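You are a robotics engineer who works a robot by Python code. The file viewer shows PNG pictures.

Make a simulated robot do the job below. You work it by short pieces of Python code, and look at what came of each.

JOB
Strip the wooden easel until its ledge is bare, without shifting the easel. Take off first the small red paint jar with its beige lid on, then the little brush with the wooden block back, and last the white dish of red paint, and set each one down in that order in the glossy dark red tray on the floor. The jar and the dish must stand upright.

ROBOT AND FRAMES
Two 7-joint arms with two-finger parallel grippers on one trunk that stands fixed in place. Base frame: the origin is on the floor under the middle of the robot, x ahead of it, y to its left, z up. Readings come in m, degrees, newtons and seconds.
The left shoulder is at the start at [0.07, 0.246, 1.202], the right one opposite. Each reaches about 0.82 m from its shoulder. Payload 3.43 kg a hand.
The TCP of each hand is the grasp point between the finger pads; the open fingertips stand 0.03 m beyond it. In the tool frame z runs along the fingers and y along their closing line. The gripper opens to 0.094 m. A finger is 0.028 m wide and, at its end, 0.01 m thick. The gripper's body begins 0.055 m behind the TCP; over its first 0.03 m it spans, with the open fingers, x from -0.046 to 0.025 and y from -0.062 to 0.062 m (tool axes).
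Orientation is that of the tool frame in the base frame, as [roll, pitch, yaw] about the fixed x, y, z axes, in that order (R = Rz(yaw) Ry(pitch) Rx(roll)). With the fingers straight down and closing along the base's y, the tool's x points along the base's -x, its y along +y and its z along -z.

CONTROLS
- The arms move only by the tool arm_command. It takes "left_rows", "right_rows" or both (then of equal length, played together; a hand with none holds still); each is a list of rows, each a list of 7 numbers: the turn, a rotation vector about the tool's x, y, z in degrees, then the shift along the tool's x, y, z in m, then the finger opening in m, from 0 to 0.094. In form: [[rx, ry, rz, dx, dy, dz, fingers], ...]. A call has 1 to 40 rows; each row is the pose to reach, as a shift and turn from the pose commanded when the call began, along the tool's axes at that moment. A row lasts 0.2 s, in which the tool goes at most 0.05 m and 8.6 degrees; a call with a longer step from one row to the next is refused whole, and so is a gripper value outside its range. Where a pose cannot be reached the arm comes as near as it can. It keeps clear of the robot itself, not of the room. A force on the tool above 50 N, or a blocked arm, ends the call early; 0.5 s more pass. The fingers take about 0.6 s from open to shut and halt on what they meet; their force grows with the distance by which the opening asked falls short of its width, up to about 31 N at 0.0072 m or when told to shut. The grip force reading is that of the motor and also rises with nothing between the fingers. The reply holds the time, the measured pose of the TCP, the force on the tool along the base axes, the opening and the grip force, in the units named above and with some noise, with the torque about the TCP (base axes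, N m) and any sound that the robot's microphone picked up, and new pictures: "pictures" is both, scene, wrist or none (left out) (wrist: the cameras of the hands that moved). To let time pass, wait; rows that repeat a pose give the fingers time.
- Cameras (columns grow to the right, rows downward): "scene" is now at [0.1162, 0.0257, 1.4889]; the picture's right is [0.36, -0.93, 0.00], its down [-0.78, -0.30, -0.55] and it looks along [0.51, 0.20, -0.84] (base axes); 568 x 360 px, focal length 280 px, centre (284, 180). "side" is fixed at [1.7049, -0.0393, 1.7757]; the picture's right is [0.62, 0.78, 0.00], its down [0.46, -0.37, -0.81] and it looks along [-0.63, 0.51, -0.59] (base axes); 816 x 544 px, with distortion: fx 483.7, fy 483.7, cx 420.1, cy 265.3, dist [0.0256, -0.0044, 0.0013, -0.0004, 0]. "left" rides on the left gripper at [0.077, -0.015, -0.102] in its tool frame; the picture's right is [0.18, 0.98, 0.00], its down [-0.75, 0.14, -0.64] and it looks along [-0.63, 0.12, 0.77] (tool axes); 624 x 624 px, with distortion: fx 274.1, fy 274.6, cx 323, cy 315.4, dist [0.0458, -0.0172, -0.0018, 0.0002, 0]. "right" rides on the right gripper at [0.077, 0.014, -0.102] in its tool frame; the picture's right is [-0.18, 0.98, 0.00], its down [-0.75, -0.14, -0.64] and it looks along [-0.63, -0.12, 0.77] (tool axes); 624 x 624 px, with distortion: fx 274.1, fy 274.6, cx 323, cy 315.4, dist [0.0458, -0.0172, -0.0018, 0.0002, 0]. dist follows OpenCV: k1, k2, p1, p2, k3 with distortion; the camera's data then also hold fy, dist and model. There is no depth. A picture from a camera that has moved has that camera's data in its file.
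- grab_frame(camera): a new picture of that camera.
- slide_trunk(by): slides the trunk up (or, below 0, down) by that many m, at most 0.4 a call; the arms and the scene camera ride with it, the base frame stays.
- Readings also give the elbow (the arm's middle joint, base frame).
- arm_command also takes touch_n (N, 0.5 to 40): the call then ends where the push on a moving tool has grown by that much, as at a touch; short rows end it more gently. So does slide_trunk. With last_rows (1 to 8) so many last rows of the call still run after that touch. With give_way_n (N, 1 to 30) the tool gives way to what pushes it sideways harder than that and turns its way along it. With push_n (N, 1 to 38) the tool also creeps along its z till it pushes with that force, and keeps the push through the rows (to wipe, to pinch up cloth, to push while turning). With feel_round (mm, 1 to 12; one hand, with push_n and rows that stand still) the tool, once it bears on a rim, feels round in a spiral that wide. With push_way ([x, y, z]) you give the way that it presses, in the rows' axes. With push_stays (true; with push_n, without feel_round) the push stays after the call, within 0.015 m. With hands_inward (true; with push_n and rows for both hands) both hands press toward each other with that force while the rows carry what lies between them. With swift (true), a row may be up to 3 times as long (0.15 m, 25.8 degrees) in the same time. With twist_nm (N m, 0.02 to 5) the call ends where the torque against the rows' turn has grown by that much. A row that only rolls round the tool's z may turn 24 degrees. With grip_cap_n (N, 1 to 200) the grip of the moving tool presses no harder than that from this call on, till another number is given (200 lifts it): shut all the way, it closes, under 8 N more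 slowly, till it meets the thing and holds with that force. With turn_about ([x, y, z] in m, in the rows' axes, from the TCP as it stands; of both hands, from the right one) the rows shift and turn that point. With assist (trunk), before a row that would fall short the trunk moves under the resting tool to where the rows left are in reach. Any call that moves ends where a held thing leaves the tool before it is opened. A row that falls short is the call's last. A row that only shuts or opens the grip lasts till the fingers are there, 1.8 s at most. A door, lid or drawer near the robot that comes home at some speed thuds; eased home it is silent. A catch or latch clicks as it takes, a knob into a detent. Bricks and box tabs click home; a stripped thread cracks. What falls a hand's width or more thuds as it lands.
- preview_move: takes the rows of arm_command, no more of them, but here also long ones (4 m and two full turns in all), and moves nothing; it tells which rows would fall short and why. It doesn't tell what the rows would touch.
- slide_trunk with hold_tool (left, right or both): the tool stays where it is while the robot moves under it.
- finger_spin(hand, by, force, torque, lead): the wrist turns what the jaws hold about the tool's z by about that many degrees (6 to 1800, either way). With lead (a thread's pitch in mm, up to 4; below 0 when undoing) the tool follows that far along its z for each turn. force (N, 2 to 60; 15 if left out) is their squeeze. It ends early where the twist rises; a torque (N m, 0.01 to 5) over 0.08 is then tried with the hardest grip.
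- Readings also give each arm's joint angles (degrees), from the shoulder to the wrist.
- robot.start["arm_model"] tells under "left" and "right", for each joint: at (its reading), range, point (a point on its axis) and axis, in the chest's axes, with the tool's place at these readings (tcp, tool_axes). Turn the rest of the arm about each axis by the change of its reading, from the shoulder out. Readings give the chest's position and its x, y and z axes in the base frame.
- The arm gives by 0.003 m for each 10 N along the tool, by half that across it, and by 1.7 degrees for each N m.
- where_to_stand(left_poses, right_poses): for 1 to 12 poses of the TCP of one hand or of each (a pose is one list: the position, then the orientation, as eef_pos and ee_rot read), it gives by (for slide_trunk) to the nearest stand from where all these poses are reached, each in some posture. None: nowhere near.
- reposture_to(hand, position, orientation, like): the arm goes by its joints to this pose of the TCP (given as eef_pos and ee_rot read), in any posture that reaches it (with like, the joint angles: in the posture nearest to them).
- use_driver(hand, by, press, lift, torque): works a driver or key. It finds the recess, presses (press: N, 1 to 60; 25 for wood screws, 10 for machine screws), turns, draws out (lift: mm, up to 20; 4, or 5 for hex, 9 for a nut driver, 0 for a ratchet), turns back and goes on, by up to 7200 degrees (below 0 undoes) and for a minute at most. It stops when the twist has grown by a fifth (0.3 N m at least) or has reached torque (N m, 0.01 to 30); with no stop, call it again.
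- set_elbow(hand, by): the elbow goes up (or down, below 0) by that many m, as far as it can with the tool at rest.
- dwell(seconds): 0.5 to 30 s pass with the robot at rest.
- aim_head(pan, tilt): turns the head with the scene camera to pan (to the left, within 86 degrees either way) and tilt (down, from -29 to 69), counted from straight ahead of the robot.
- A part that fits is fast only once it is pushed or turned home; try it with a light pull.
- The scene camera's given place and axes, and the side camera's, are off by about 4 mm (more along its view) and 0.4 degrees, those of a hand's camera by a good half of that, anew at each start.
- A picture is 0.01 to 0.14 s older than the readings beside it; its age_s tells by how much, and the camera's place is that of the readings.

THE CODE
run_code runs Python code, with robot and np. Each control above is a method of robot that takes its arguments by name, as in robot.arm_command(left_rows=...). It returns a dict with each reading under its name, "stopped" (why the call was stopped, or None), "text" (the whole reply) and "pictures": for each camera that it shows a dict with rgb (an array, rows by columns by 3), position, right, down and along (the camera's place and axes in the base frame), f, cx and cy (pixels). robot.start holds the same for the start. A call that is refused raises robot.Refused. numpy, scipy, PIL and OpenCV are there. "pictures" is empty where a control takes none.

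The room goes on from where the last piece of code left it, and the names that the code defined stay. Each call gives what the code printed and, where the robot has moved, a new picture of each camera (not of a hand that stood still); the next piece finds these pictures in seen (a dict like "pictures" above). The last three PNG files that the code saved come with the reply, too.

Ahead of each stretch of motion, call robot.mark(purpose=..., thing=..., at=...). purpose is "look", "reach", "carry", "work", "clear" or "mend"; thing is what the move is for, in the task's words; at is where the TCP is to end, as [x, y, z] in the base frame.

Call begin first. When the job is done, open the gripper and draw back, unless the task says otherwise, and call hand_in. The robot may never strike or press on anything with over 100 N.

Request:
begin()

```text
The code runs in /workdir/runs/start0.
clock: 0.0
left_eef_pos: [0.4022, 0.4233, 1.2152]
left_ee_rot: [180.0, 0.1, 179.9]
left_wrist_force: [0.6, 0.5, 0.2]
left_moment: [0.03, -0.01, 0.0]
left_finger_gap: 0.0938
left_grasp_force: 0.0
left_joint angles: [167.6, -11.5, -39.0, 105.2, 42.7, -86.5, -17.5]
left_elbow: [0.1544, 0.2054, 1.4767]
right_eef_pos: [0.3559, 0.04, 1.291]
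right_ee_rot: [180.0, -0.1, -180.0]
right_wrist_force: [-0.4, 0.1, 0.2]
right_moment: [-0.01, 0.0, 0.01]
right_finger_gap: 0.0942
right_grasp_force: 0.0
right_joint angles: [122.4, 10.7, 103.1, 87.9, 70.3, 138.0, -146.2]
right_elbow: [0.31, -0.2743, 1.3603]
trunk travel left (down, up): [-0.782, 0.058]
chest position: [-0.0017, 0.0005, 1.202]
chest axes: [[1.0, 0.0, -0.0001], [0.0, 1.0, -0.0002], [0.0001, 0.0002, 1.0]]
head pan, tilt: [21.0, 56.9]
at 0 s; pictures: scene, right, left, side
```

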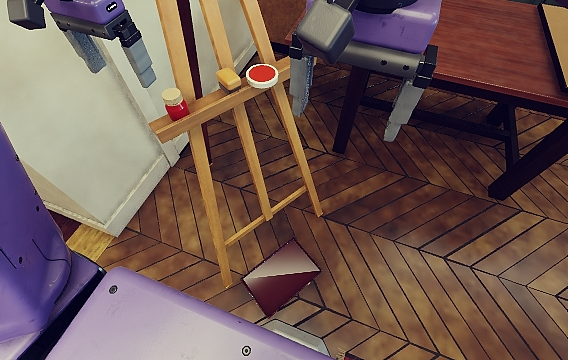

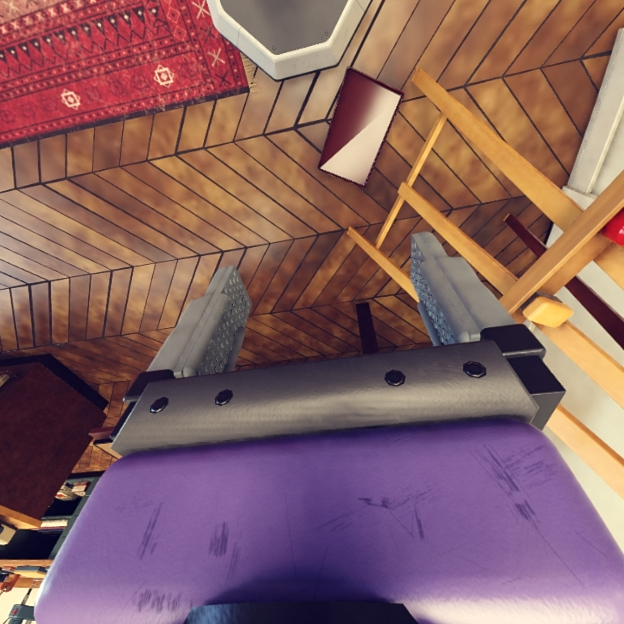

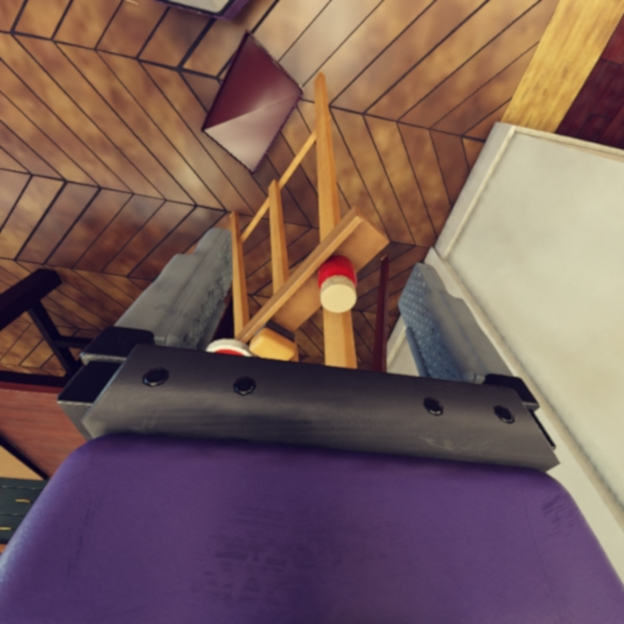

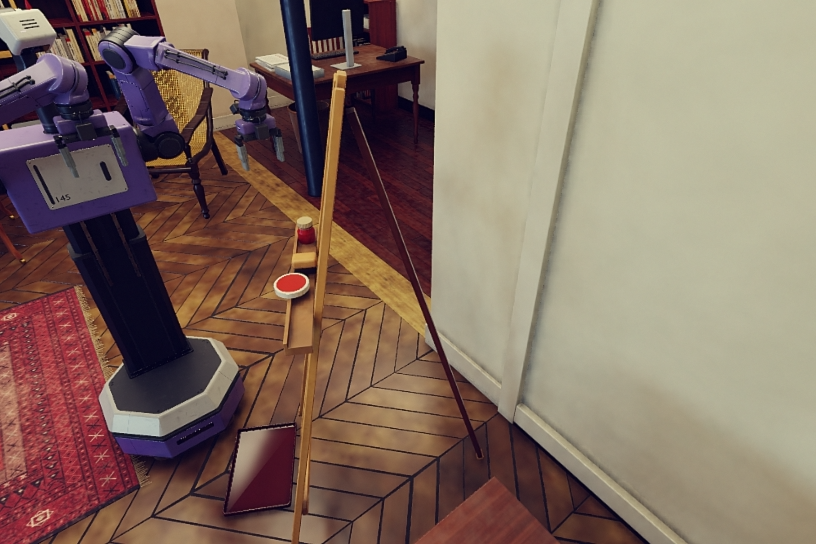

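```python
import cv2, json
from PIL import Image
S=robot.start
print(S.keys())
for k,v in S['pictures'].items():
    print(k,{a:(b if a!='rgb' else b.shape) for a,b in v.items()})
print(json.dumps(S['arm_model'],default=lambda o:np.array(o).tolist()))
def crop(p,box,s,name):
    im=Image.fromarray(p['rgb']).crop(box); im=im.resize((im.width*s,im.height*s),Image.BICUBIC); im.save(name)
P0=S['pictures']
crop(P0['scene'],(140,40,320,160),6,'a.png')
crop(P0['side'],(250,200,360,370),6,'b.png')
crop(P0['left'],(190,190,410,380),5,'c.png')
```

```text
dict_keys(['stopped', 'text', 'clock', 'left_eef_pos', 'left_ee_rot', 'left_wrist_force', 'left_moment', 'left_finger_gap', 'left_grasp_force', 'left_joint angles', 'left_elbow', 'right_eef_pos', 'right_ee_rot', 'right_wrist_force', 'right_moment', 'right_finger_gap', 'right_grasp_force', 'right_joint angles', 'right_elbow', 'trunk travel left (down, up)', 'chest position', 'chest axes', 'head pan, tilt', 'pictures', 'arm_model'])
scene {'position': array([0.1162, 0.0257, 1.4889]), 'right': array([ 3.589e-01, -9.334e-01,  1.000e-04]), 'down': array([-0.7823, -0.3009, -0.5454]), 'along': array([ 0.5091,  0.1956, -0.8382]), 'f': 280.1, 'cx': 284.0, 'cy': 180.0, 'age_s': 0.027, 'rgb': (360, 568, 3)}
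right {'position': array([0.2799, 0.0536, 1.3912]), 'right': array([1.849e-01, 9.828e-01, 6.000e-04]), 'down': array([ 0.7543, -0.1423,  0.6409]), 'along': array([ 0.63  , -0.118 , -0.7676]), 'f': 274.1, 'cx': 323.0, 'cy': 315.4, 'fy': 274.6, 'dist': array([ 0.0458, -0.0172, -0.0018,  0.0002,  0.    ]), 'model': 'radial', 'age_s': 0.029, 'rgb': (624, 624, 3)}
left {'position': array([0.3247, 0.4081, 1.3195]), 'right': array([-1.842e-01,  9.829e-01,  7.000e-04]), 'down': array([0.7523, 0.1406, 0.6436]), 'along': array([ 0.6325,  0.119 , -0.7654]), 'f': 274.1, 'cx': 323.0, 'cy': 315.4, 'fy': 274.6, 'dist': array([ 0.0458, -0.0172, -0.0018,  0.0002,  0.    ]), 'model': 'radial', 'age_s': 0.047, 'rgb': (624, 624, 3)}
side {'position': array([ 1.7049, -0.0393,  1.7757]), 'right': array([0.6247, 0.7809, 0.    ]), 'down': array([ 0.4592, -0.3674, -0.8088]), 'along': array([-0.6316,  0.5052, -0.5881]), 'f': 483.7, 'cx': 420.1, 'cy': 265.3, 'fy': 483.7, 'dist': array([ 0.0256, -0.0044,  0.0013, -0.0004,  0.    ]), 'model': 'radial', 'age_s': 0.067, 'rgb': (544, 816, 3)}
{"left": {"at": [167.58, -11.5, -38.98, 105.22, 42.67, -86.51, -17.47], "range": [[-66.0, 170.0], [-23.0, 147.0], [-147.0, 147.0], [2.0, 144.0], [-164.0, 164.0], [-164.0, 164.0], [-172.0, 172.0]], "point": [[0.0699, 0.1768, 0.0001], [0.0699, 0.2461, 0.0001], [0.0881, 0.2287, 0.0832], [0.1542, 0.2066, 0.2759], [0.2416, 0.2749, 0.2714], [0.4015, 0.4221, 0.2045], [0.4016, 0.4222, 0.1495]], "axis": [[0.0, -1.0, -0.0002], [-0.9766, 0.0, 0.2149], [-0.2106, 0.1995, -0.957], [-0.581, 0.7618, 0.2867], [-0.7033, -0.6471, 0.2942], [0.2586, -0.8267, 0.4997], [-0.0013, -0.001, 1.0]], "slides": [false, false, false, false, false, false, false], "tcp": [0.4018, 0.4223, 0.0145], "tool_axes": [[-1.0, 0.0009, -0.0013], [0.0009, 1.0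, 0.001], [0.0013, 0.001, -1.0]]}, "right": {"at": [122.39, 10.75, 103.07, 87.94, 70.33, 137.97, -146.2], "range": [[-66.0, 170.0], [-23.0, 147.0], [-147.0, 147.0], [2.0, 144.0], [-164.0, 164.0], [-164.0, 164.0], [-172.0, 172.0]], "point": [[0.0699, -0.1773, 0.0], [0.0699, -0.2465, 0.0], [0.1419, -0.2627, 0.0457], [0.311, -0.2721, 0.161], [0.3422, -0.1771, 0.2091], [0.3563, 0.0389, 0.279], [0.3563, 0.0389, 0.224]], "axis": [[0.0, -1.0, -0.0002], [0.5358, 0.0002, -0.8444], [0.8296, -0.1866, 0.5263], [-0.5575, -0.2224, 0.7998], [0.0619, 0.9496, 0.3072], [-0.4815, 0.7198, -0.5], [0.0002, 0.0004, -1.0]], "slides": [false, false, false, false, false, false, false], "tcp": [0.3563, 0.039, 0.089], "tool_axes": [[-1.0, 0.0001, -0.0002], [0.0001, 1.0, 0.0004], [0.0002, 0.0004, -1.0]]}}
at 0 s; pictures: a.png, b.png, c.png
```

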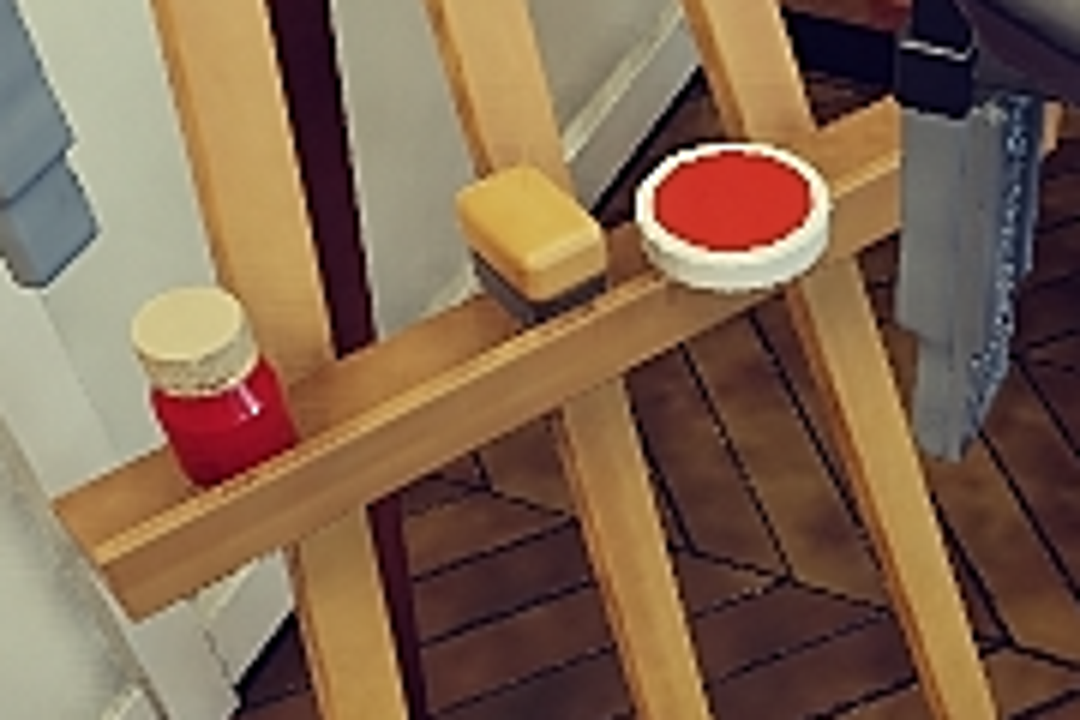

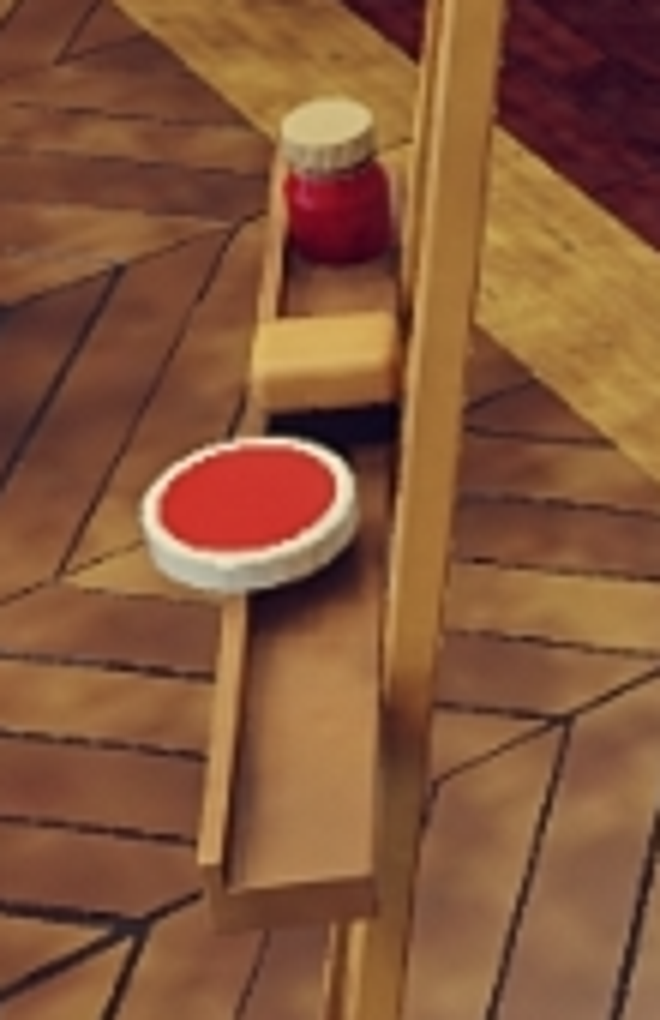

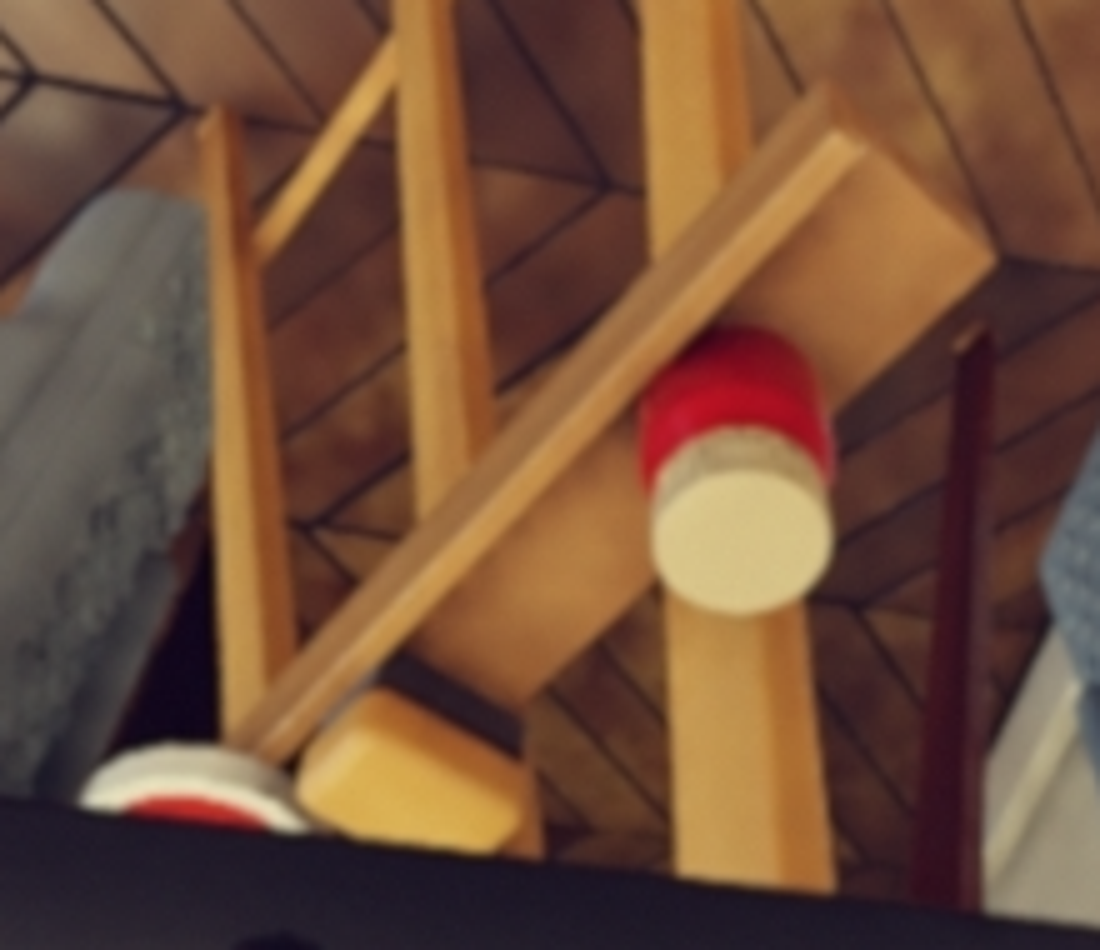

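```python
def avg(cam,n=6):
    ps=[robot.grab_frame(camera=cam)['pictures'][cam] for _ in range(n)]
    p=dict(ps[-1]); p['rgb']=np.mean([q['rgb'].astype(float) for q in ps],0).round().astype(np.uint8)
    for k in ('position','right','down','along'): p[k]=np.mean([q[k] for q in ps],0)
    return p
def Kd(p):
    K=np.array([[p['f'],0,p['cx']],[0,p.get('fy',p['f']),p['cy']],[0,0,1.]]); d=np.array(p.get('dist',np.zeros(5)),float); return K,d
def Rc(p): return np.array([p['right'],p['down'],p['along']]).T
def ray(p,uv):
    K,d=Kd(p); x=cv2.undistortPoints(np.array([[uv]],float),K,d)[0,0]; v=Rc(p)@np.array([x[0],x[1],1]); return np.array(p['position']),v/np.linalg.norm(v)
def proj(p,X):
    K,d=Kd(p); X=np.atleast_2d(X).astype(float); c=(X-p['position'])@Rc(p)
    return cv2.projectPoints(c.reshape(-1,1,3),np.zeros(3),np.zeros(3),K,d)[0].reshape(-1,2)
def tri(obs):
    A=np.zeros((3,3));b=np.zeros(3)
    for p,uv in obs:
        o,v=ray(p,uv); M=np.eye(3)-np.outer(v,v); A+=M; b+=M@o
    X=np.linalg.solve(A,b); return X,[np.round(proj(p,X)[0]-uv,1) for p,uv in obs]
def onz(p,uv,z):
    o,v=ray(p,uv); return o+v*(z-o[2])/v[2]
def view(p,box,s,name,pts=None,lines=None,grid=10):
    im=Image.fromarray(p['rgb']).crop(box); im=np.array(im.resize((im.width*s,im.height*s),Image.BICUBIC)).copy()
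    T=lambda uv:(int(round((uv[0]+0.5-box[0])*s)),int(round((uv[1]+0.5-box[1])*s)))
    if grid:
        for u in range((box[0]//grid+1)*grid,box[2],grid):
            x=T((u,0))[0]; cv2.line(im,(x,0),(x,8),(0,255,255),1); cv2.putText(im,str(u),(x-12,20),0,0.38,(0,255,255),1)
        for v in range((box[1]//grid+1)*grid,box[3],grid):
            y=T((0,v))[1]; cv2.line(im,(0,y),(8,y),(0,255,255),1); cv2.putText(im,str(v),(10,y+4),0,0.38,(0,255,255),1)
    for X in (pts if pts is not None else []):
        cv2.circle(im,T(proj(p,X)[0]),3,(0,255,0),1)
    for L in (lines or []):
        q=[T(u) for u in proj(p,np.array(L))]
        for a,b in zip(q[:-1],q[1:]): cv2.line(im,a,b,(0,255,0),1,cv2.LINE_AA)
    Image.fromarray(im).save(name)
A0={c:avg(c) for c in ('scene','side','left','right')}
view(A0['scene'],(140,40,320,160),7,'a.png')
view(A0['side'],(205,405,325,535),8,'b.png')
view(A0['right'],(470,180,624,350),6,'c.png')
```

```text
at 0 s; pictures: a.png, b.png, c.png
```

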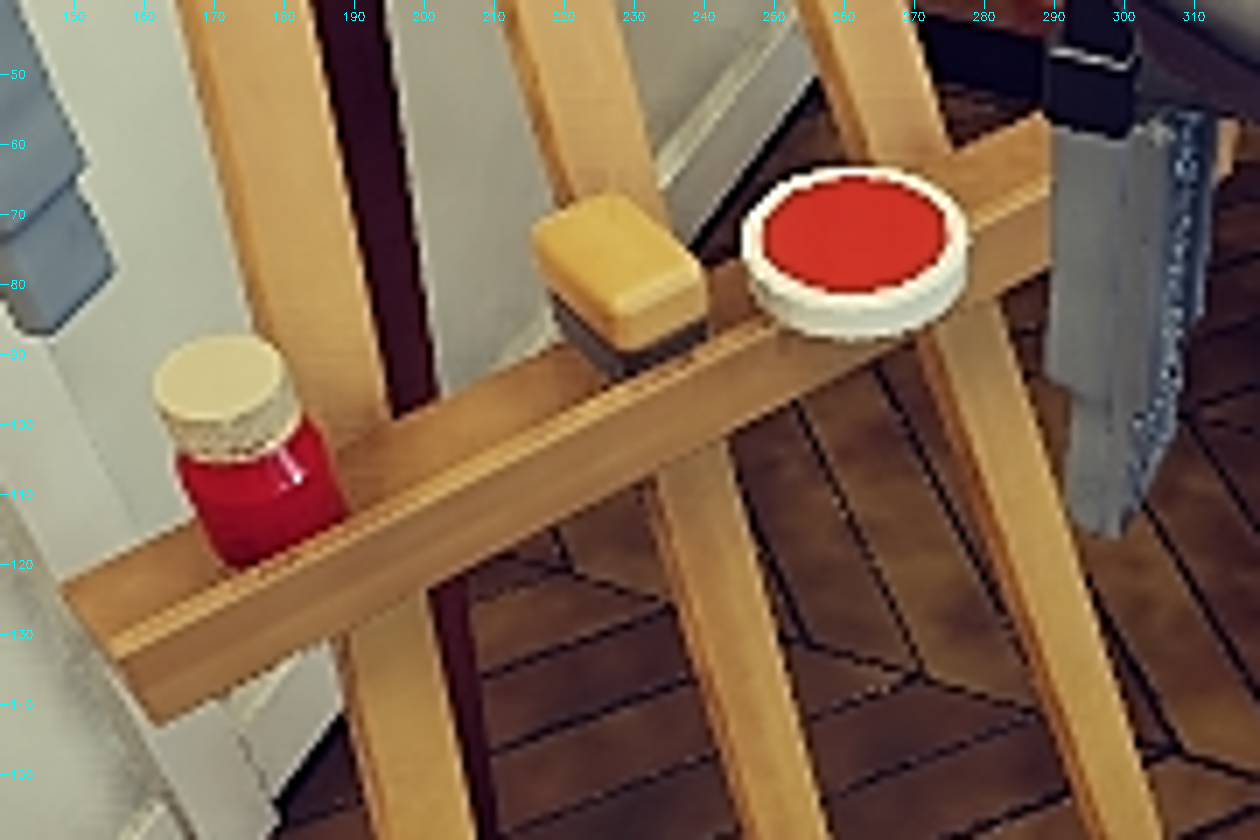

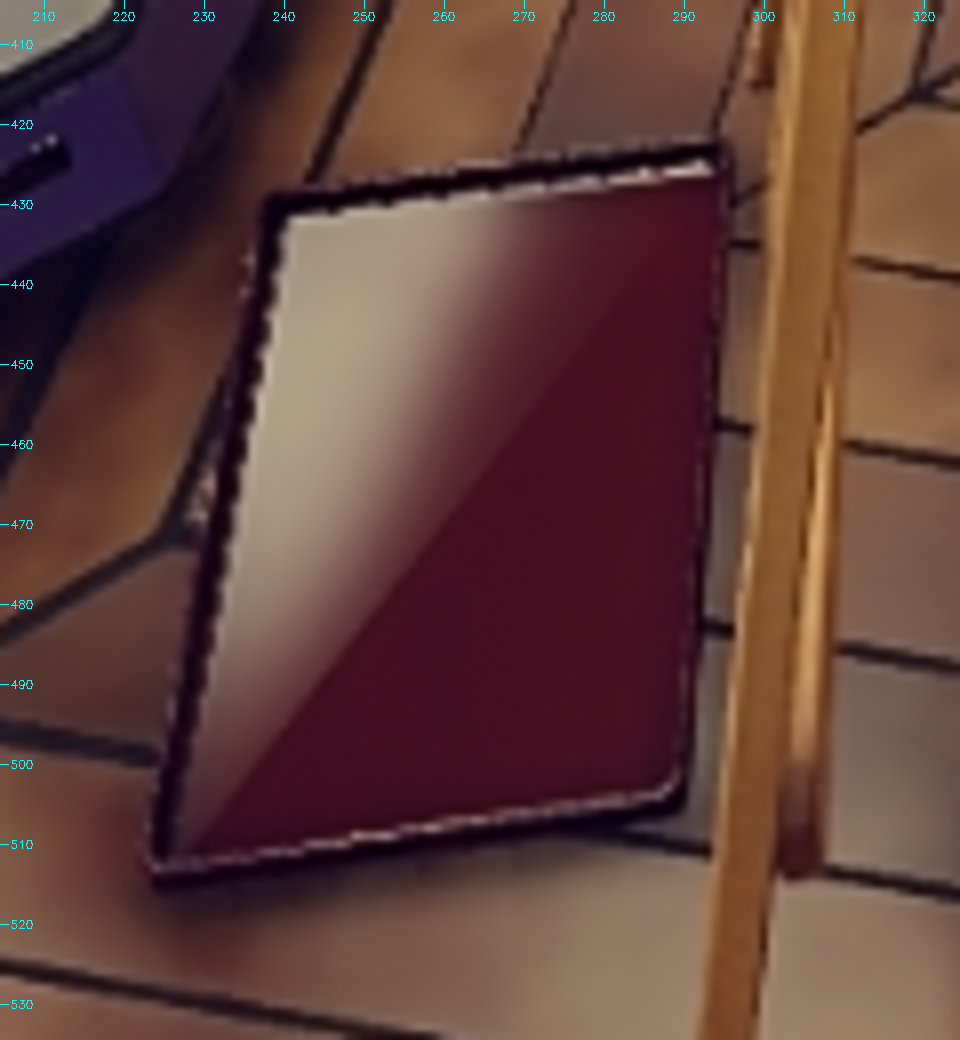

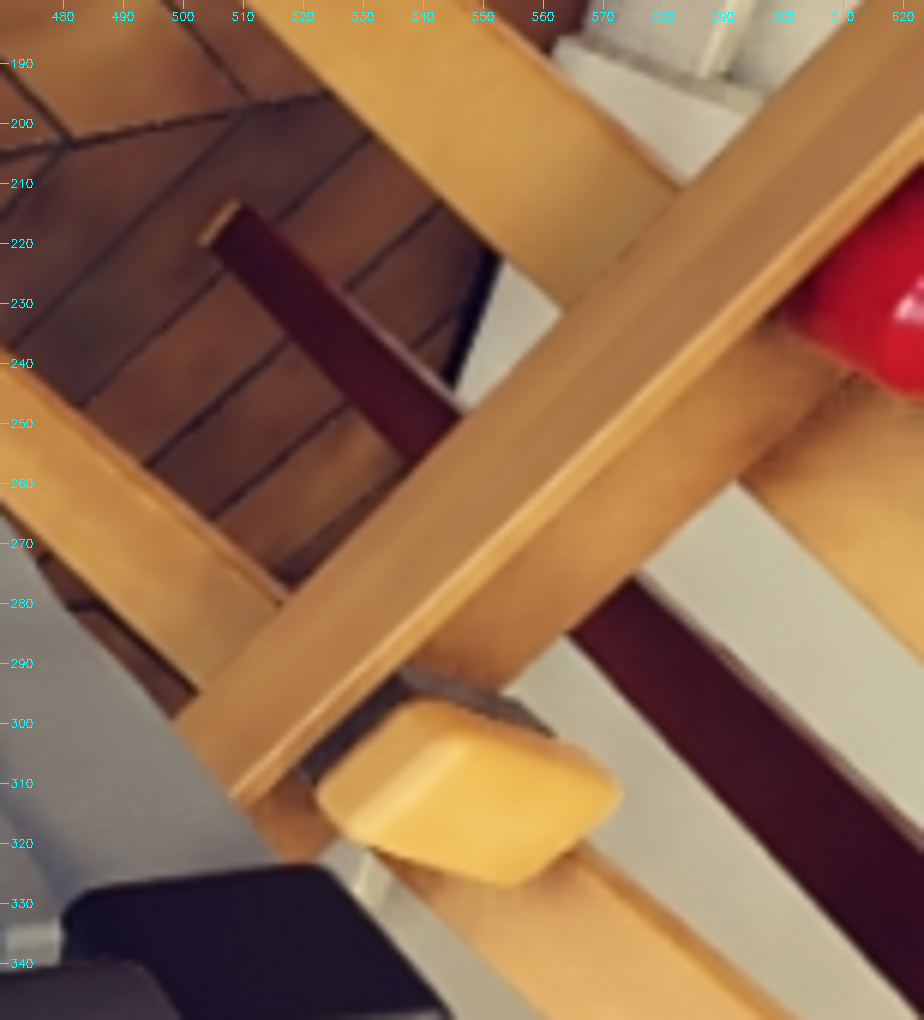

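```python
view(A0['side'],(260,205,340,365),7,'a.png')
view(A0['left'],(195,195,405,375),6,'b.png')
view(A0['scene'],(215,225,345,350),7,'c.png')
```

```text
at 0 s; pictures: a.png, b.png, c.png
```

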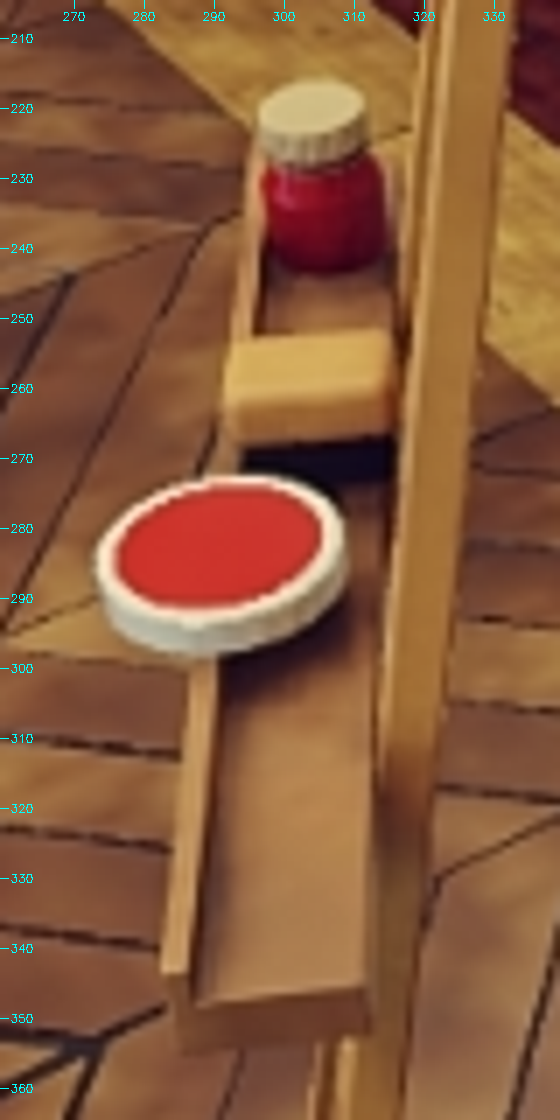

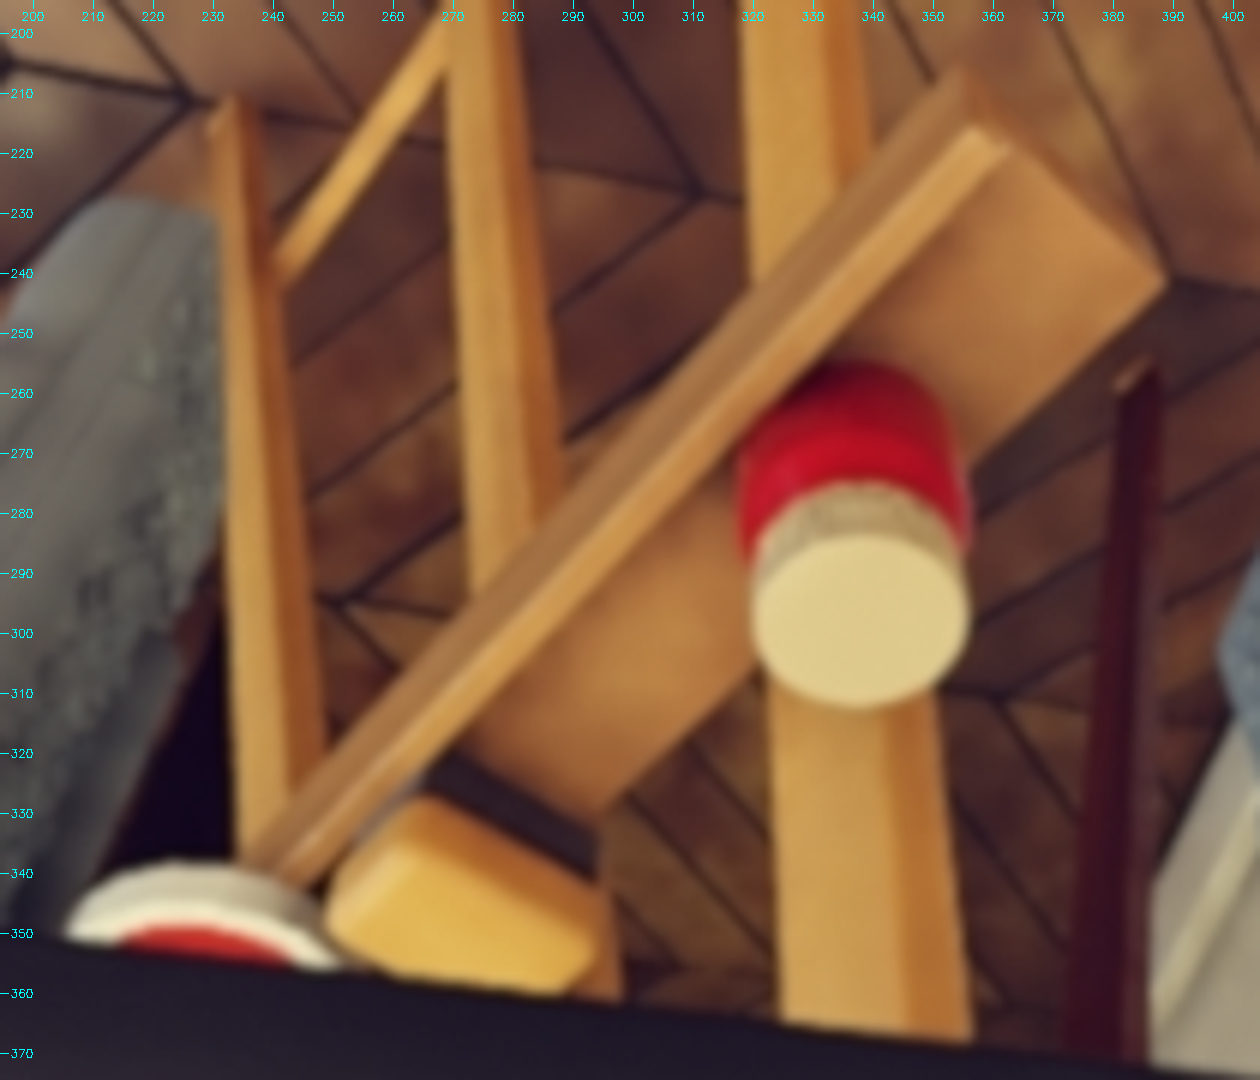

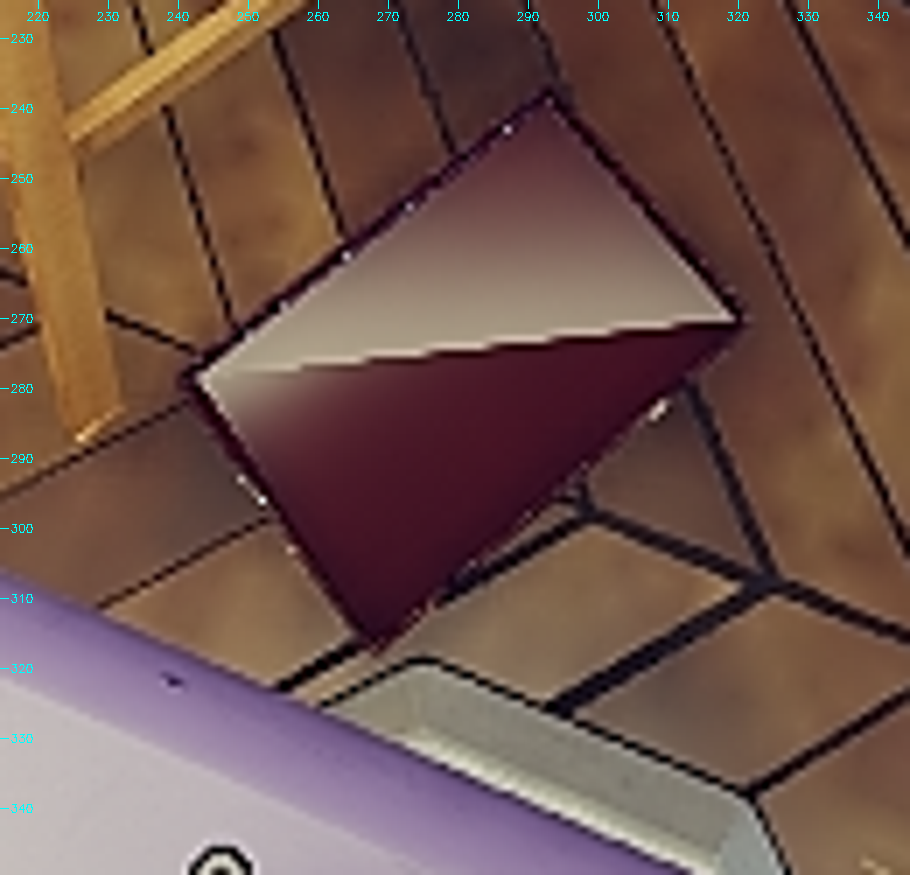

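```python
np.set_printoptions(precision=4,suppress=True,linewidth=160)
sc,sd,lf,rt=[A0[c] for c in ('scene','side','left','right')]
def px(x,y,box,s): return np.array([box[0]+x/s-0.5,box[1]+y/s-0.5])
SC=lambda x,y:(sc,px(x,y,(140,40),7)); SD=lambda x,y:(sd,px(x,y,(260,205),7)); LF=lambda x,y:(lf,px(x,y,(195,195),6)); RT=lambda x,y:(rt,px(x,y,(470,180),6))
print('lid',tri([SC(219,379),SD(312,110),LF(861,621)]))
print('lid sc-lf',tri([SC(219,379),LF(861,621)]))
print('dish paint',tri([SC(855,235),SD(219,546)]))
print('brush top',tri([SC(617,250),SD(308,360),RT(490,815),LF(470,930)]))
print('ledge back left top',tri([SC(62,588),LF(1168,283)]))
print('lip front left top',tri([SC(116,660),LF(972,128)]))
print('front left bottom',tri([SC(158,725),LF(960,63)]))
# tray
SC2=lambda x,y:(sc,px(x,y,(215,225),7)); SD2=lambda x,y:(sd,px(x,y,(205,405),8))
for a,b,l,r in [((181,377),(728,143),(302,92),(403,93)),((549,87),(686,790),(253,173),(364,186)),((746,320),(148,865),(202,130),(318,168)),((375,655),(263,196),(248,30),(348,68))]:
    print('tray',tri([SC2(*a),SD2(*b),(lf,np.array(l,float)),(rt,np.array(r,float))]))
print('foot L',tri([SC2(98,428),(lf,np.array([320.,73])),(rt,np.array([415.,74]))]))
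print('foot R',tri([(sc,np.array([320.,216])),(lf,np.array([233.,212])),(rt,np.array([349.,230]))]))
for z in (0.88,0.89,0.90,0.91):
    print(z,onz(sd,SD(163,972)[1],z),onz(sd,SD(366,985)[1],z))
```

```text
lid (array([0.5217, 0.4669, 1.0411]), [array([1.5, 0.1]), array([-0.1, -0.5]), array([ 2. , -0.7])])
lid sc-lf (array([0.5156, 0.4632, 1.049 ]), [array([ 0.3, -0.6]), array([ 0.4, -1.3])])
dish paint (array([0.7193, 0.321 , 0.9999]), [array([0.9, 0.6]), array([ 0.8, -0.8])])
brush top (array([0.6588, 0.3896, 1.0181]), [array([1.6, 0.1]), array([-0.1,  0.2]), array([ 3.1, -0.9]), array([0.3, 0.1])])
ledge back left top (array([0.4657, 0.5251, 0.9752]), [array([ 0.5, -0.4]), array([ 0.7, -1. ])])
lip front left top (array([0.4334, 0.4705, 0.9929]), [array([ 0.9, -0.8]), array([ 1.3, -2.1])])
front left bottom (array([0.4341, 0.4706, 0.9571]), [array([ 0.4, -0.4]), array([ 0.6, -1. ])])
tray (array([0.3741, 0.3486, 0.024 ]), [array([2.5, 0.1]), array([ 0.2, -1. ]), array([2.1, 0. ]), array([ 0.4, -0.3])])
tray (array([0.6755, 0.1762, 0.0195]), [array([2. , 0.8]), array([ 0.5, -1.2]), array([1.4, 0.4]), array([0.5, 0.2])])
tray (array([ 0.5595, -0.0214,  0.0241]), [array([2.3, 0.2]), array([ 2.3, -1.7]), array([ 0.8, -0.2]), array([-0.1, -0.3])])
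tray (array([0.2581, 0.1498, 0.0278]), [array([ 2.1, -0.6]), array([ 1.8, -0.9]), array([0.1, 0.7]), array([-0.2, -3. ])])
foot L (array([0.32  , 0.396 , 0.0215]), [array([ 1.2, -0.2]), array([-0.4,  2.3]), array([ 1.5, -3.6])])
foot R (array([0.8606, 0.0822, 0.0174]), [array([ 1. , -0.9]), array([0.3, 0.3]), array([ 0.2, -1.7])])
0.88 [0.7887 0.2416 0.88  ] [0.8413 0.2963 0.88  ]
0.89 [0.7989 0.2385 0.89  ] [0.8509 0.2926 0.89  ]
0.9 [0.8091 0.2354 0.9   ] [0.8605 0.2889 0.9   ]
0.91 [0.8194 0.2322 0.91  ] [0.8702 0.2851 0.91  ]
at 0 s; pictures: none, as the robot has not moved
```

```python
def rect(p,x0,x1,y0,y1,res,z=0):
    xs=np.arange(x1,x0,-res); ys=np.arange(y1,y0,-res)
    X,Y=np.meshgrid(xs,ys,indexing='ij'); P=np.stack([X.ravel(),Y.ravel(),np.full(X.size,z)],1)
    uv=proj(p,P).astype(np.float32); c=(P-p['position'])@Rc(p)
    bad=(c[:,2]<0.05)|(np.hypot(c[:,0],c[:,1])>1.55*c[:,2]); uv[bad]=-10
    return cv2.remap(p['rgb'],uv[:,0].reshape(X.shape),uv[:,1].reshape(X.shape),cv2.INTER_CUBIC),xs,ys
Rr={c:rect(A0[c],-0.3,1.7,-0.9,1.3,0.004) for c in A0}
im=np.vstack([np.hstack([Rr['scene'][0],Rr['side'][0]]),np.hstack([Rr['left'][0],Rr['right'][0]])])
Image.fromarray(im).save('a.png')
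view(sd,(20,80,300,200),4,'b.png',pts=[np.array(S[h+'_eef_pos'])+[0,s*0.047,-0.03] for h in('left','right') for s in(-1,1)],grid=20)
view(sc,(60,0,440,160),3,'c.png',pts=[np.array(S[h+'_eef_pos'])+[0,s*0.047,-0.03] for h in('left','right') for s in(-1,1)],grid=20)
```

```text
at 0 s; pictures: a.png, b.png, c.png
```

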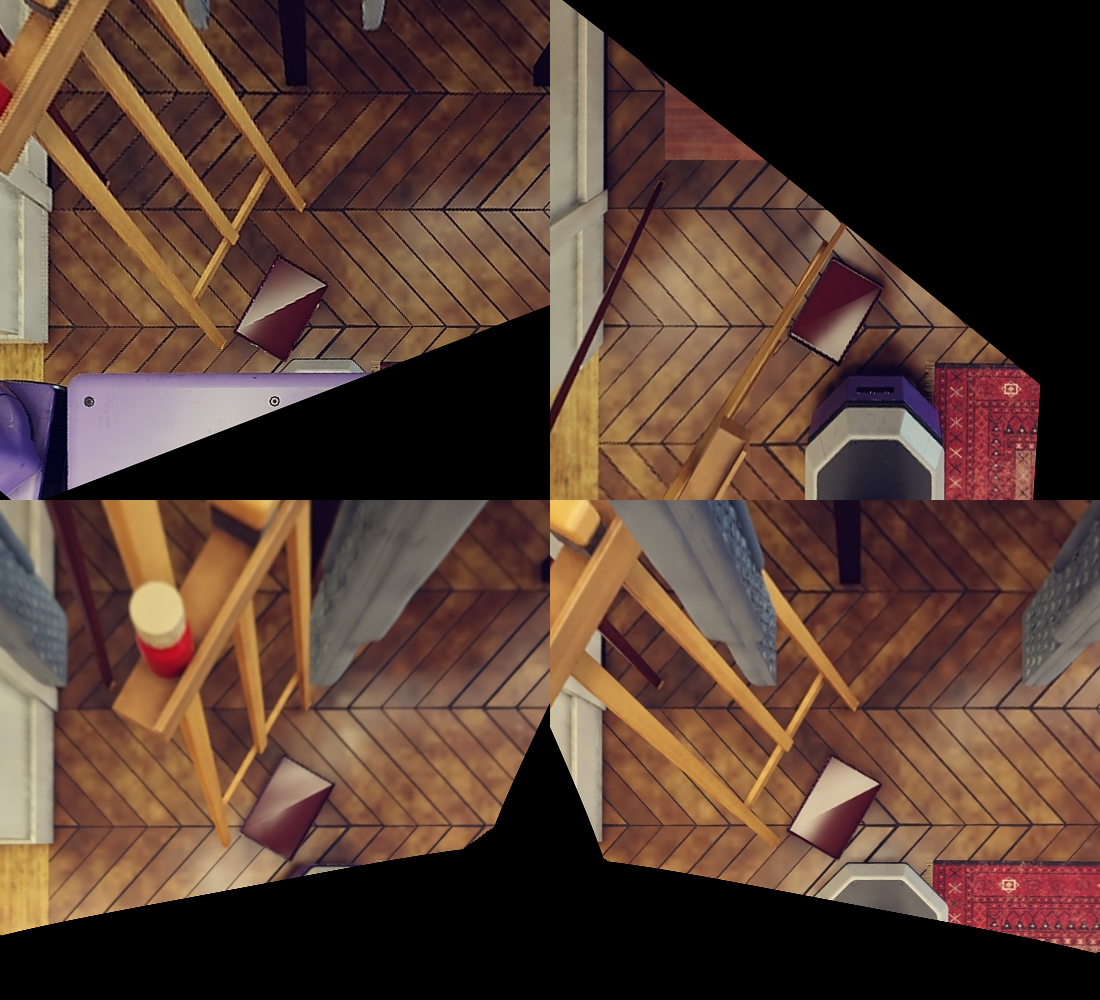

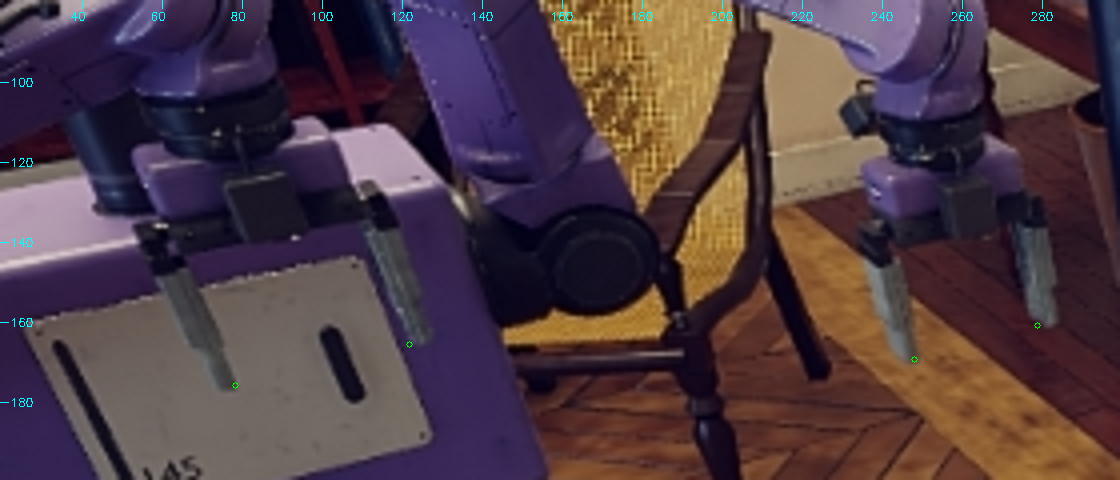

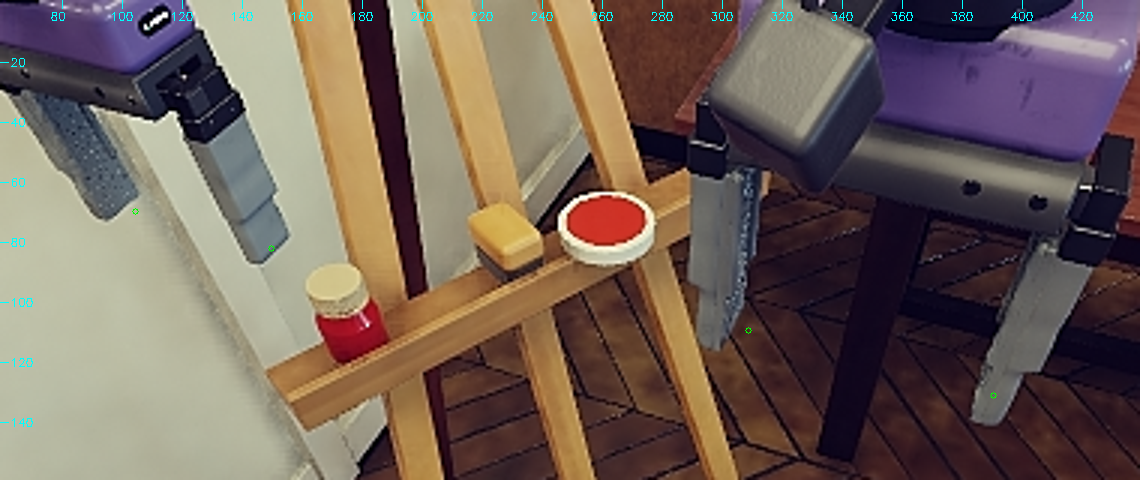

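```python
from scipy.optimize import least_squares
from scipy.spatial.transform import Rotation as Rot
def feat(im):
    g=np.log(im.astype(np.float32).mean(2)+8); return cv2.GaussianBlur(g,(0,0),1.2)-cv2.GaussianBlur(g,(0,0),4)
def floormatch(pa,pb,Ra,Rb,w=18,m=7,th=0.72,step=18):
    fa,fb=feat(Ra[0]),feat(Rb[0]); xs,ys=Ra[1],Ra[2]; res=xs[0]-xs[1]; out=[]
    va,vb=Ra[0].sum(2)>0,Rb[0].sum(2)>0
    for i in range(w+m,fa.shape[0]-w-m-1,step):
        for j in range(w+m,fa.shape[1]-w-m-1,step):
            sl=np.s_[i-w-m:i+w+m+1,j-w-m:j+w+m+1]
            if not(va[sl].all() and vb[sl].all()): continue
            r=cv2.matchTemplate(fb[sl],fa[i-w:i+w+1,j-w:j+w+1],cv2.TM_CCOEFF_NORMED)
            a,b=np.unravel_index(r.argmax(),r.shape)
            if r[a,b]<th or a in(0,2*m) or b in(0,2*m): continue
            H=np.array([[r[a+1,b]-2*r[a,b]+r[a-1,b],(r[a+1,b+1]-r[a+1,b-1]-r[a-1,b+1]+r[a-1,b-1])/4],[0,r[a,b+1]-2*r[a,b]+r[a,b-1]]]);H[1,0]=H[0,1]
            if np.linalg.eigvalsh(H).max()>-0.03: continue
            d=-np.linalg.solve(H,[(r[a+1,b]-r[a-1,b])/2,(r[a,b+1]-r[a,b-1])/2])+[a-m,b-m]
            Xa=np.array([xs[i],ys[j],0]); Xb=Xa-np.array([d[0],d[1],0])*res
            out.append((proj(pa,Xa)[0],proj(pb,Xb)[0]))
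    return out
import itertools
names=['scene','side','left','right']
FM={(a,b):floormatch(A0[a],A0[b],Rr[a],Rr[b]) for a,b in itertools.combinations(names,2)}
print({k:len(v) for k,v in FM.items()})
def adj(p,x):
    q=dict(p); R0=Rc(p); u,_,vt=np.linalg.svd(R0); R0=u@vt; R=R0@Rot.from_rotvec(x[:3]).as_matrix()
    q['right'],q['down'],q['along']=R.T; q['position']=p['position']+R0@x[3:]; return q
def rays(p,uv):
    K,d=Kd(p); x=cv2.undistortPoints(np.array(uv,float).reshape(-1,1,2),K,d).reshape(-1,2); return np.c_[x,np.ones(len(x))]@Rc(p).T
def onzs(p,uv,z=0):
    v=rays(p,uv); return p['position']+v*((z-p['position'][2])/v[:,2])[:,None]
nm={id(A0[c]):c for c in names}
PT=[[SC(219,379),SD(312,110),LF(861,621)],[SC(855,235),SD(219,546)],[SC(62,588),LF(1168,283)],[SC(158,725),LF(960,63)]]
PT=[[(nm[id(p)],uv) for p,uv in o] for o in PT]
tipL=np.array(S['left_eef_pos']);tipR=np.array(S['right_eef_pos'])
KP=[('side',tipR+[0,0,-0.03],px((226+421)/2,(388+341)/2,(20,80),4)),('side',tipL+[0,0,-0.03],px((906+1047)/2,(361+324)/2,(20,80),4))]
def res(x):
    C={c:adj(A0[c],x[6*i:6*i+6]) for i,c in enumerate(names)}; r=[]
    for (a,b),m in FM.items():
        if not m: continue
        m=np.array(m); r+=list(((onzs(C[a],m[:,0])-onzs(C[b],m[:,1]))[:,:2]/0.003).ravel())
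    for o in PT:
        ob=[(C[c],uv) for c,uv in o]; X=tri(ob)[0]
        for p,uv in ob: r+=list((proj(p,X)[0]-uv)/0.4)
    for c,X,uv in KP: r+=list((proj(C[c],X)[0]-uv)/0.8)
    for i,c in enumerate(names):
        k=1 if i<2 else 0.6
        r+=list(x[6*i:6*i+3]/np.radians(0.3*k))+list(x[6*i+3:6*i+6]/(np.array([.003,.003,.005])*k))
    return np.array(r)
o=least_squares(res,np.zeros(24),loss='soft_l1',f_scale=1.5,x_scale=0.003)
CAL={c:o.x[6*i:6*i+6] for i,c in enumerate(names)}
for c in names: print(c,np.degrees(CAL[c][:3]),CAL[c][3:])
print(np.median(abs(res(np.zeros(24)))),np.median(abs(o.fun)), o.fun[-46:])
B0={c:adj(A0[c],CAL[c]) for c in names}
sc,sd,lf,rt=[B0[c] for c in names]
print('lid',tri([SC(219,379),SD(312,110),LF(861,621)]))
print('dish paint',tri([SC(855,235),SD(219,546)]))
print('brush top',tri([SC(617,250),SD(308,360),RT(490,815),LF(470,930)]))
print('ledge back left top',tri([SC(62,588),LF(1168,283)]))
print('lip front left top',tri([SC(116,660),LF(972,128)]))
print('front left bottom',tri([SC(158,725),LF(960,63)]))
for a,b,l,r in [((181,377),(728,143),(302,92),(403,93)),((549,87),(686,790),(253,173),(364,186)),((746,320),(148,865),(202,130),(318,168)),((375,655),(263,196),(248,30),(348,68))]:
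    print('tray',tri([SC2(*a),SD2(*b),(lf,np.array(l,float)),(rt,np.array(r,float))]))
```

```text
{('scene', 'side'): 32, ('scene', 'left'): 76, ('scene', 'right'): 151, ('side', 'left'): 30, ('side', 'right'): 44, ('left', 'right'): 94}
scene [ 0.0726  0.3682 -0.0945] [ 0.0022  0.0008 -0.0029]
side [ 0.0792  0.0671 -0.3596] [ 0.0004  0.     -0.0006]
left [-0.1637  0.1088  0.2001] [ 0.0013 -0.0001  0.0009]
right [-0.1032  0.0072 -0.0066] [-0.0001 -0.0001 -0.0062]
2.10718120370997 0.24744750977276353 [-0.1435 -0.5915  0.0119  0.146  -0.1308 -0.9338 -0.0369 -0.025  -0.0332  0.0337 -0.2431  0.2165 -0.3715  0.5227 -0.5231  0.4425 -0.7653  1.1648 -0.0729
 -1.8223 -0.042  -0.5999  0.2419  1.2274 -0.315   0.7322  0.2669 -0.5853  0.2638  0.2237 -1.1988  0.1414  0.005  -0.1275 -0.9097  0.6043  1.1116  0.7071
 -0.0312  0.3048 -0.5735  0.0401 -0.0366 -0.0494 -0.0527 -2.0584]
lid (array([0.5243, 0.4669, 1.0402]), [array([-0.1, -0.2]), array([0. , 0.1]), array([-0.1, -0.4])])
dish paint (array([0.7241, 0.3188, 1.0007]), [array([-0., -0.]), array([-0.,  0.])])
brush top (array([0.661 , 0.3903, 1.0181]), [array([-0.5, -0.1]), array([-0.1,  0.4]), array([ 0.1, -0.4]), array([-0.7,  0.6])])
ledge back left top (array([0.474 , 0.5315, 0.9628]), [array([-0.1,  0.1]), array([-0.1,  0.2])])
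lip front left top (array([0.4398, 0.4744, 0.9825]), [array([ 0.2, -0.2]), array([ 0.4, -0.6])])
front left bottom (array([0.4405, 0.4746, 0.9459]), [array([-0.2,  0.2]), array([-0.3,  0.5])])
tray (array([0.3765, 0.3503, 0.0172]), [array([ 0.2, -0.1]), array([-0.6,  0.2]), array([ 0.9, -0.6]), array([0.1, 0.8])])
tray (array([0.6795, 0.1769, 0.014 ]), [array([-0.3,  0.6]), array([-0.9,  0.3]), array([0.3, 0.2]), array([0.4, 0.8])])
tray (array([ 0.5629, -0.0219,  0.0167]), [array([-0.1,  0.1]), array([ 0.6, -0.1]), array([-0.5, -0.5]), array([-0. ,  0.3])])
tray (array([0.2596, 0.1504, 0.0187]), [array([-0.3, -0.7]), array([0.8, 0.2]), array([-1.4, -0.1]), array([-0.3, -1.7])])
at 0 s; pictures: none, as the robot has not moved
```

```python
a=onz(sd,SD(163,972)[1],0.9825); b=onz(sd,SD(366,985)[1],0.963); print(a,b, onz(sd,SD(196,1003)[1],0.963), onz(sd,SD(186,972)[1],0.9825),onz(sd,SD(180,1052)[1],0.946))
print(onz(sc,SC(1047,200)[1],0.9825),onz(sc,SC(700,368)[1],0.9825),onz(sc,SC(116,660)[1],0.9825))
print(onz(sc,SC(1040,113)[1],0.963),onz(sc,SC(560,343)[1],0.963),onz(sc,SC(62,588)[1],0.963))
d=a-np.array([0.4398,0.4744,0.9825]); print(np.degrees(np.arctan2(d[1],d[0])),np.linalg.norm(d))
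# fit circles
def contour(p,box,fn,s=8):
    im=np.array(Image.fromarray(p['rgb']).crop(box).resize(((box[2]-box[0])*s,(box[3]-box[1])*s),Image.BICUBIC)).astype(float)
    m=fn(im[...,0],im[...,1],im[...,2]).astype(np.uint8); cs,_=cv2.findContours(m,cv2.RETR_EXTERNAL,cv2.CHAIN_APPROX_NONE)
    c=max(cs,key=cv2.contourArea)[:,0,:].astype(float); return (c+0.5)/s-0.5+np.array(box[:2])
def fitcirc(obs,c0,r0,free=True):
    def f(x):
        n=np.array([x[4],x[5],1]);n/=np.linalg.norm(n); r=[]
        for p,uv in obs:
            v=rays(p,uv); X=p['position']+v*(((x[:3]-p['position'])@n)/(v@n))[:,None]
            r+=list(np.linalg.norm(X-x[:3],axis=1)-x[3])
        return r+list(x[4:]*(0 if free else 100))
    o=least_squares(f,list(c0)+[r0,0,0]); return o.x,np.std(o.fun)
red=lambda r,g,b:(r>150)&(g<125)&(r>1.75*g)
c1=contour(sc,(246,62,278,84),red); c2=contour(sd,(273,272,309,294),red)
print('paint',fitcirc([(sc,c1),(sd,c2)],[0.724,0.319,1.0],0.04))
```

```text
[0.8959 0.2115 0.9825] [0.9232 0.2675 0.963 ] [0.8959 0.2198 0.963 ] [0.9005 0.2173 0.9825] [0.8962 0.2111 0.946 ]
[0.7974 0.2642 0.9825] [0.6492 0.3531 0.9825] [0.439  0.4745 0.9825]
[0.8821 0.2985 0.963 ] [0.6627 0.4256 0.963 ] [0.4742 0.5312 0.963 ]
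-29.964719361260926 0.5264365550421866
paint (array([0.7244, 0.3189, 1.001 , 0.0359, 0.0185, 0.0079]), np.float64(0.0009509083514578978))
at 0 s; pictures: none, as the robot has not moved
```

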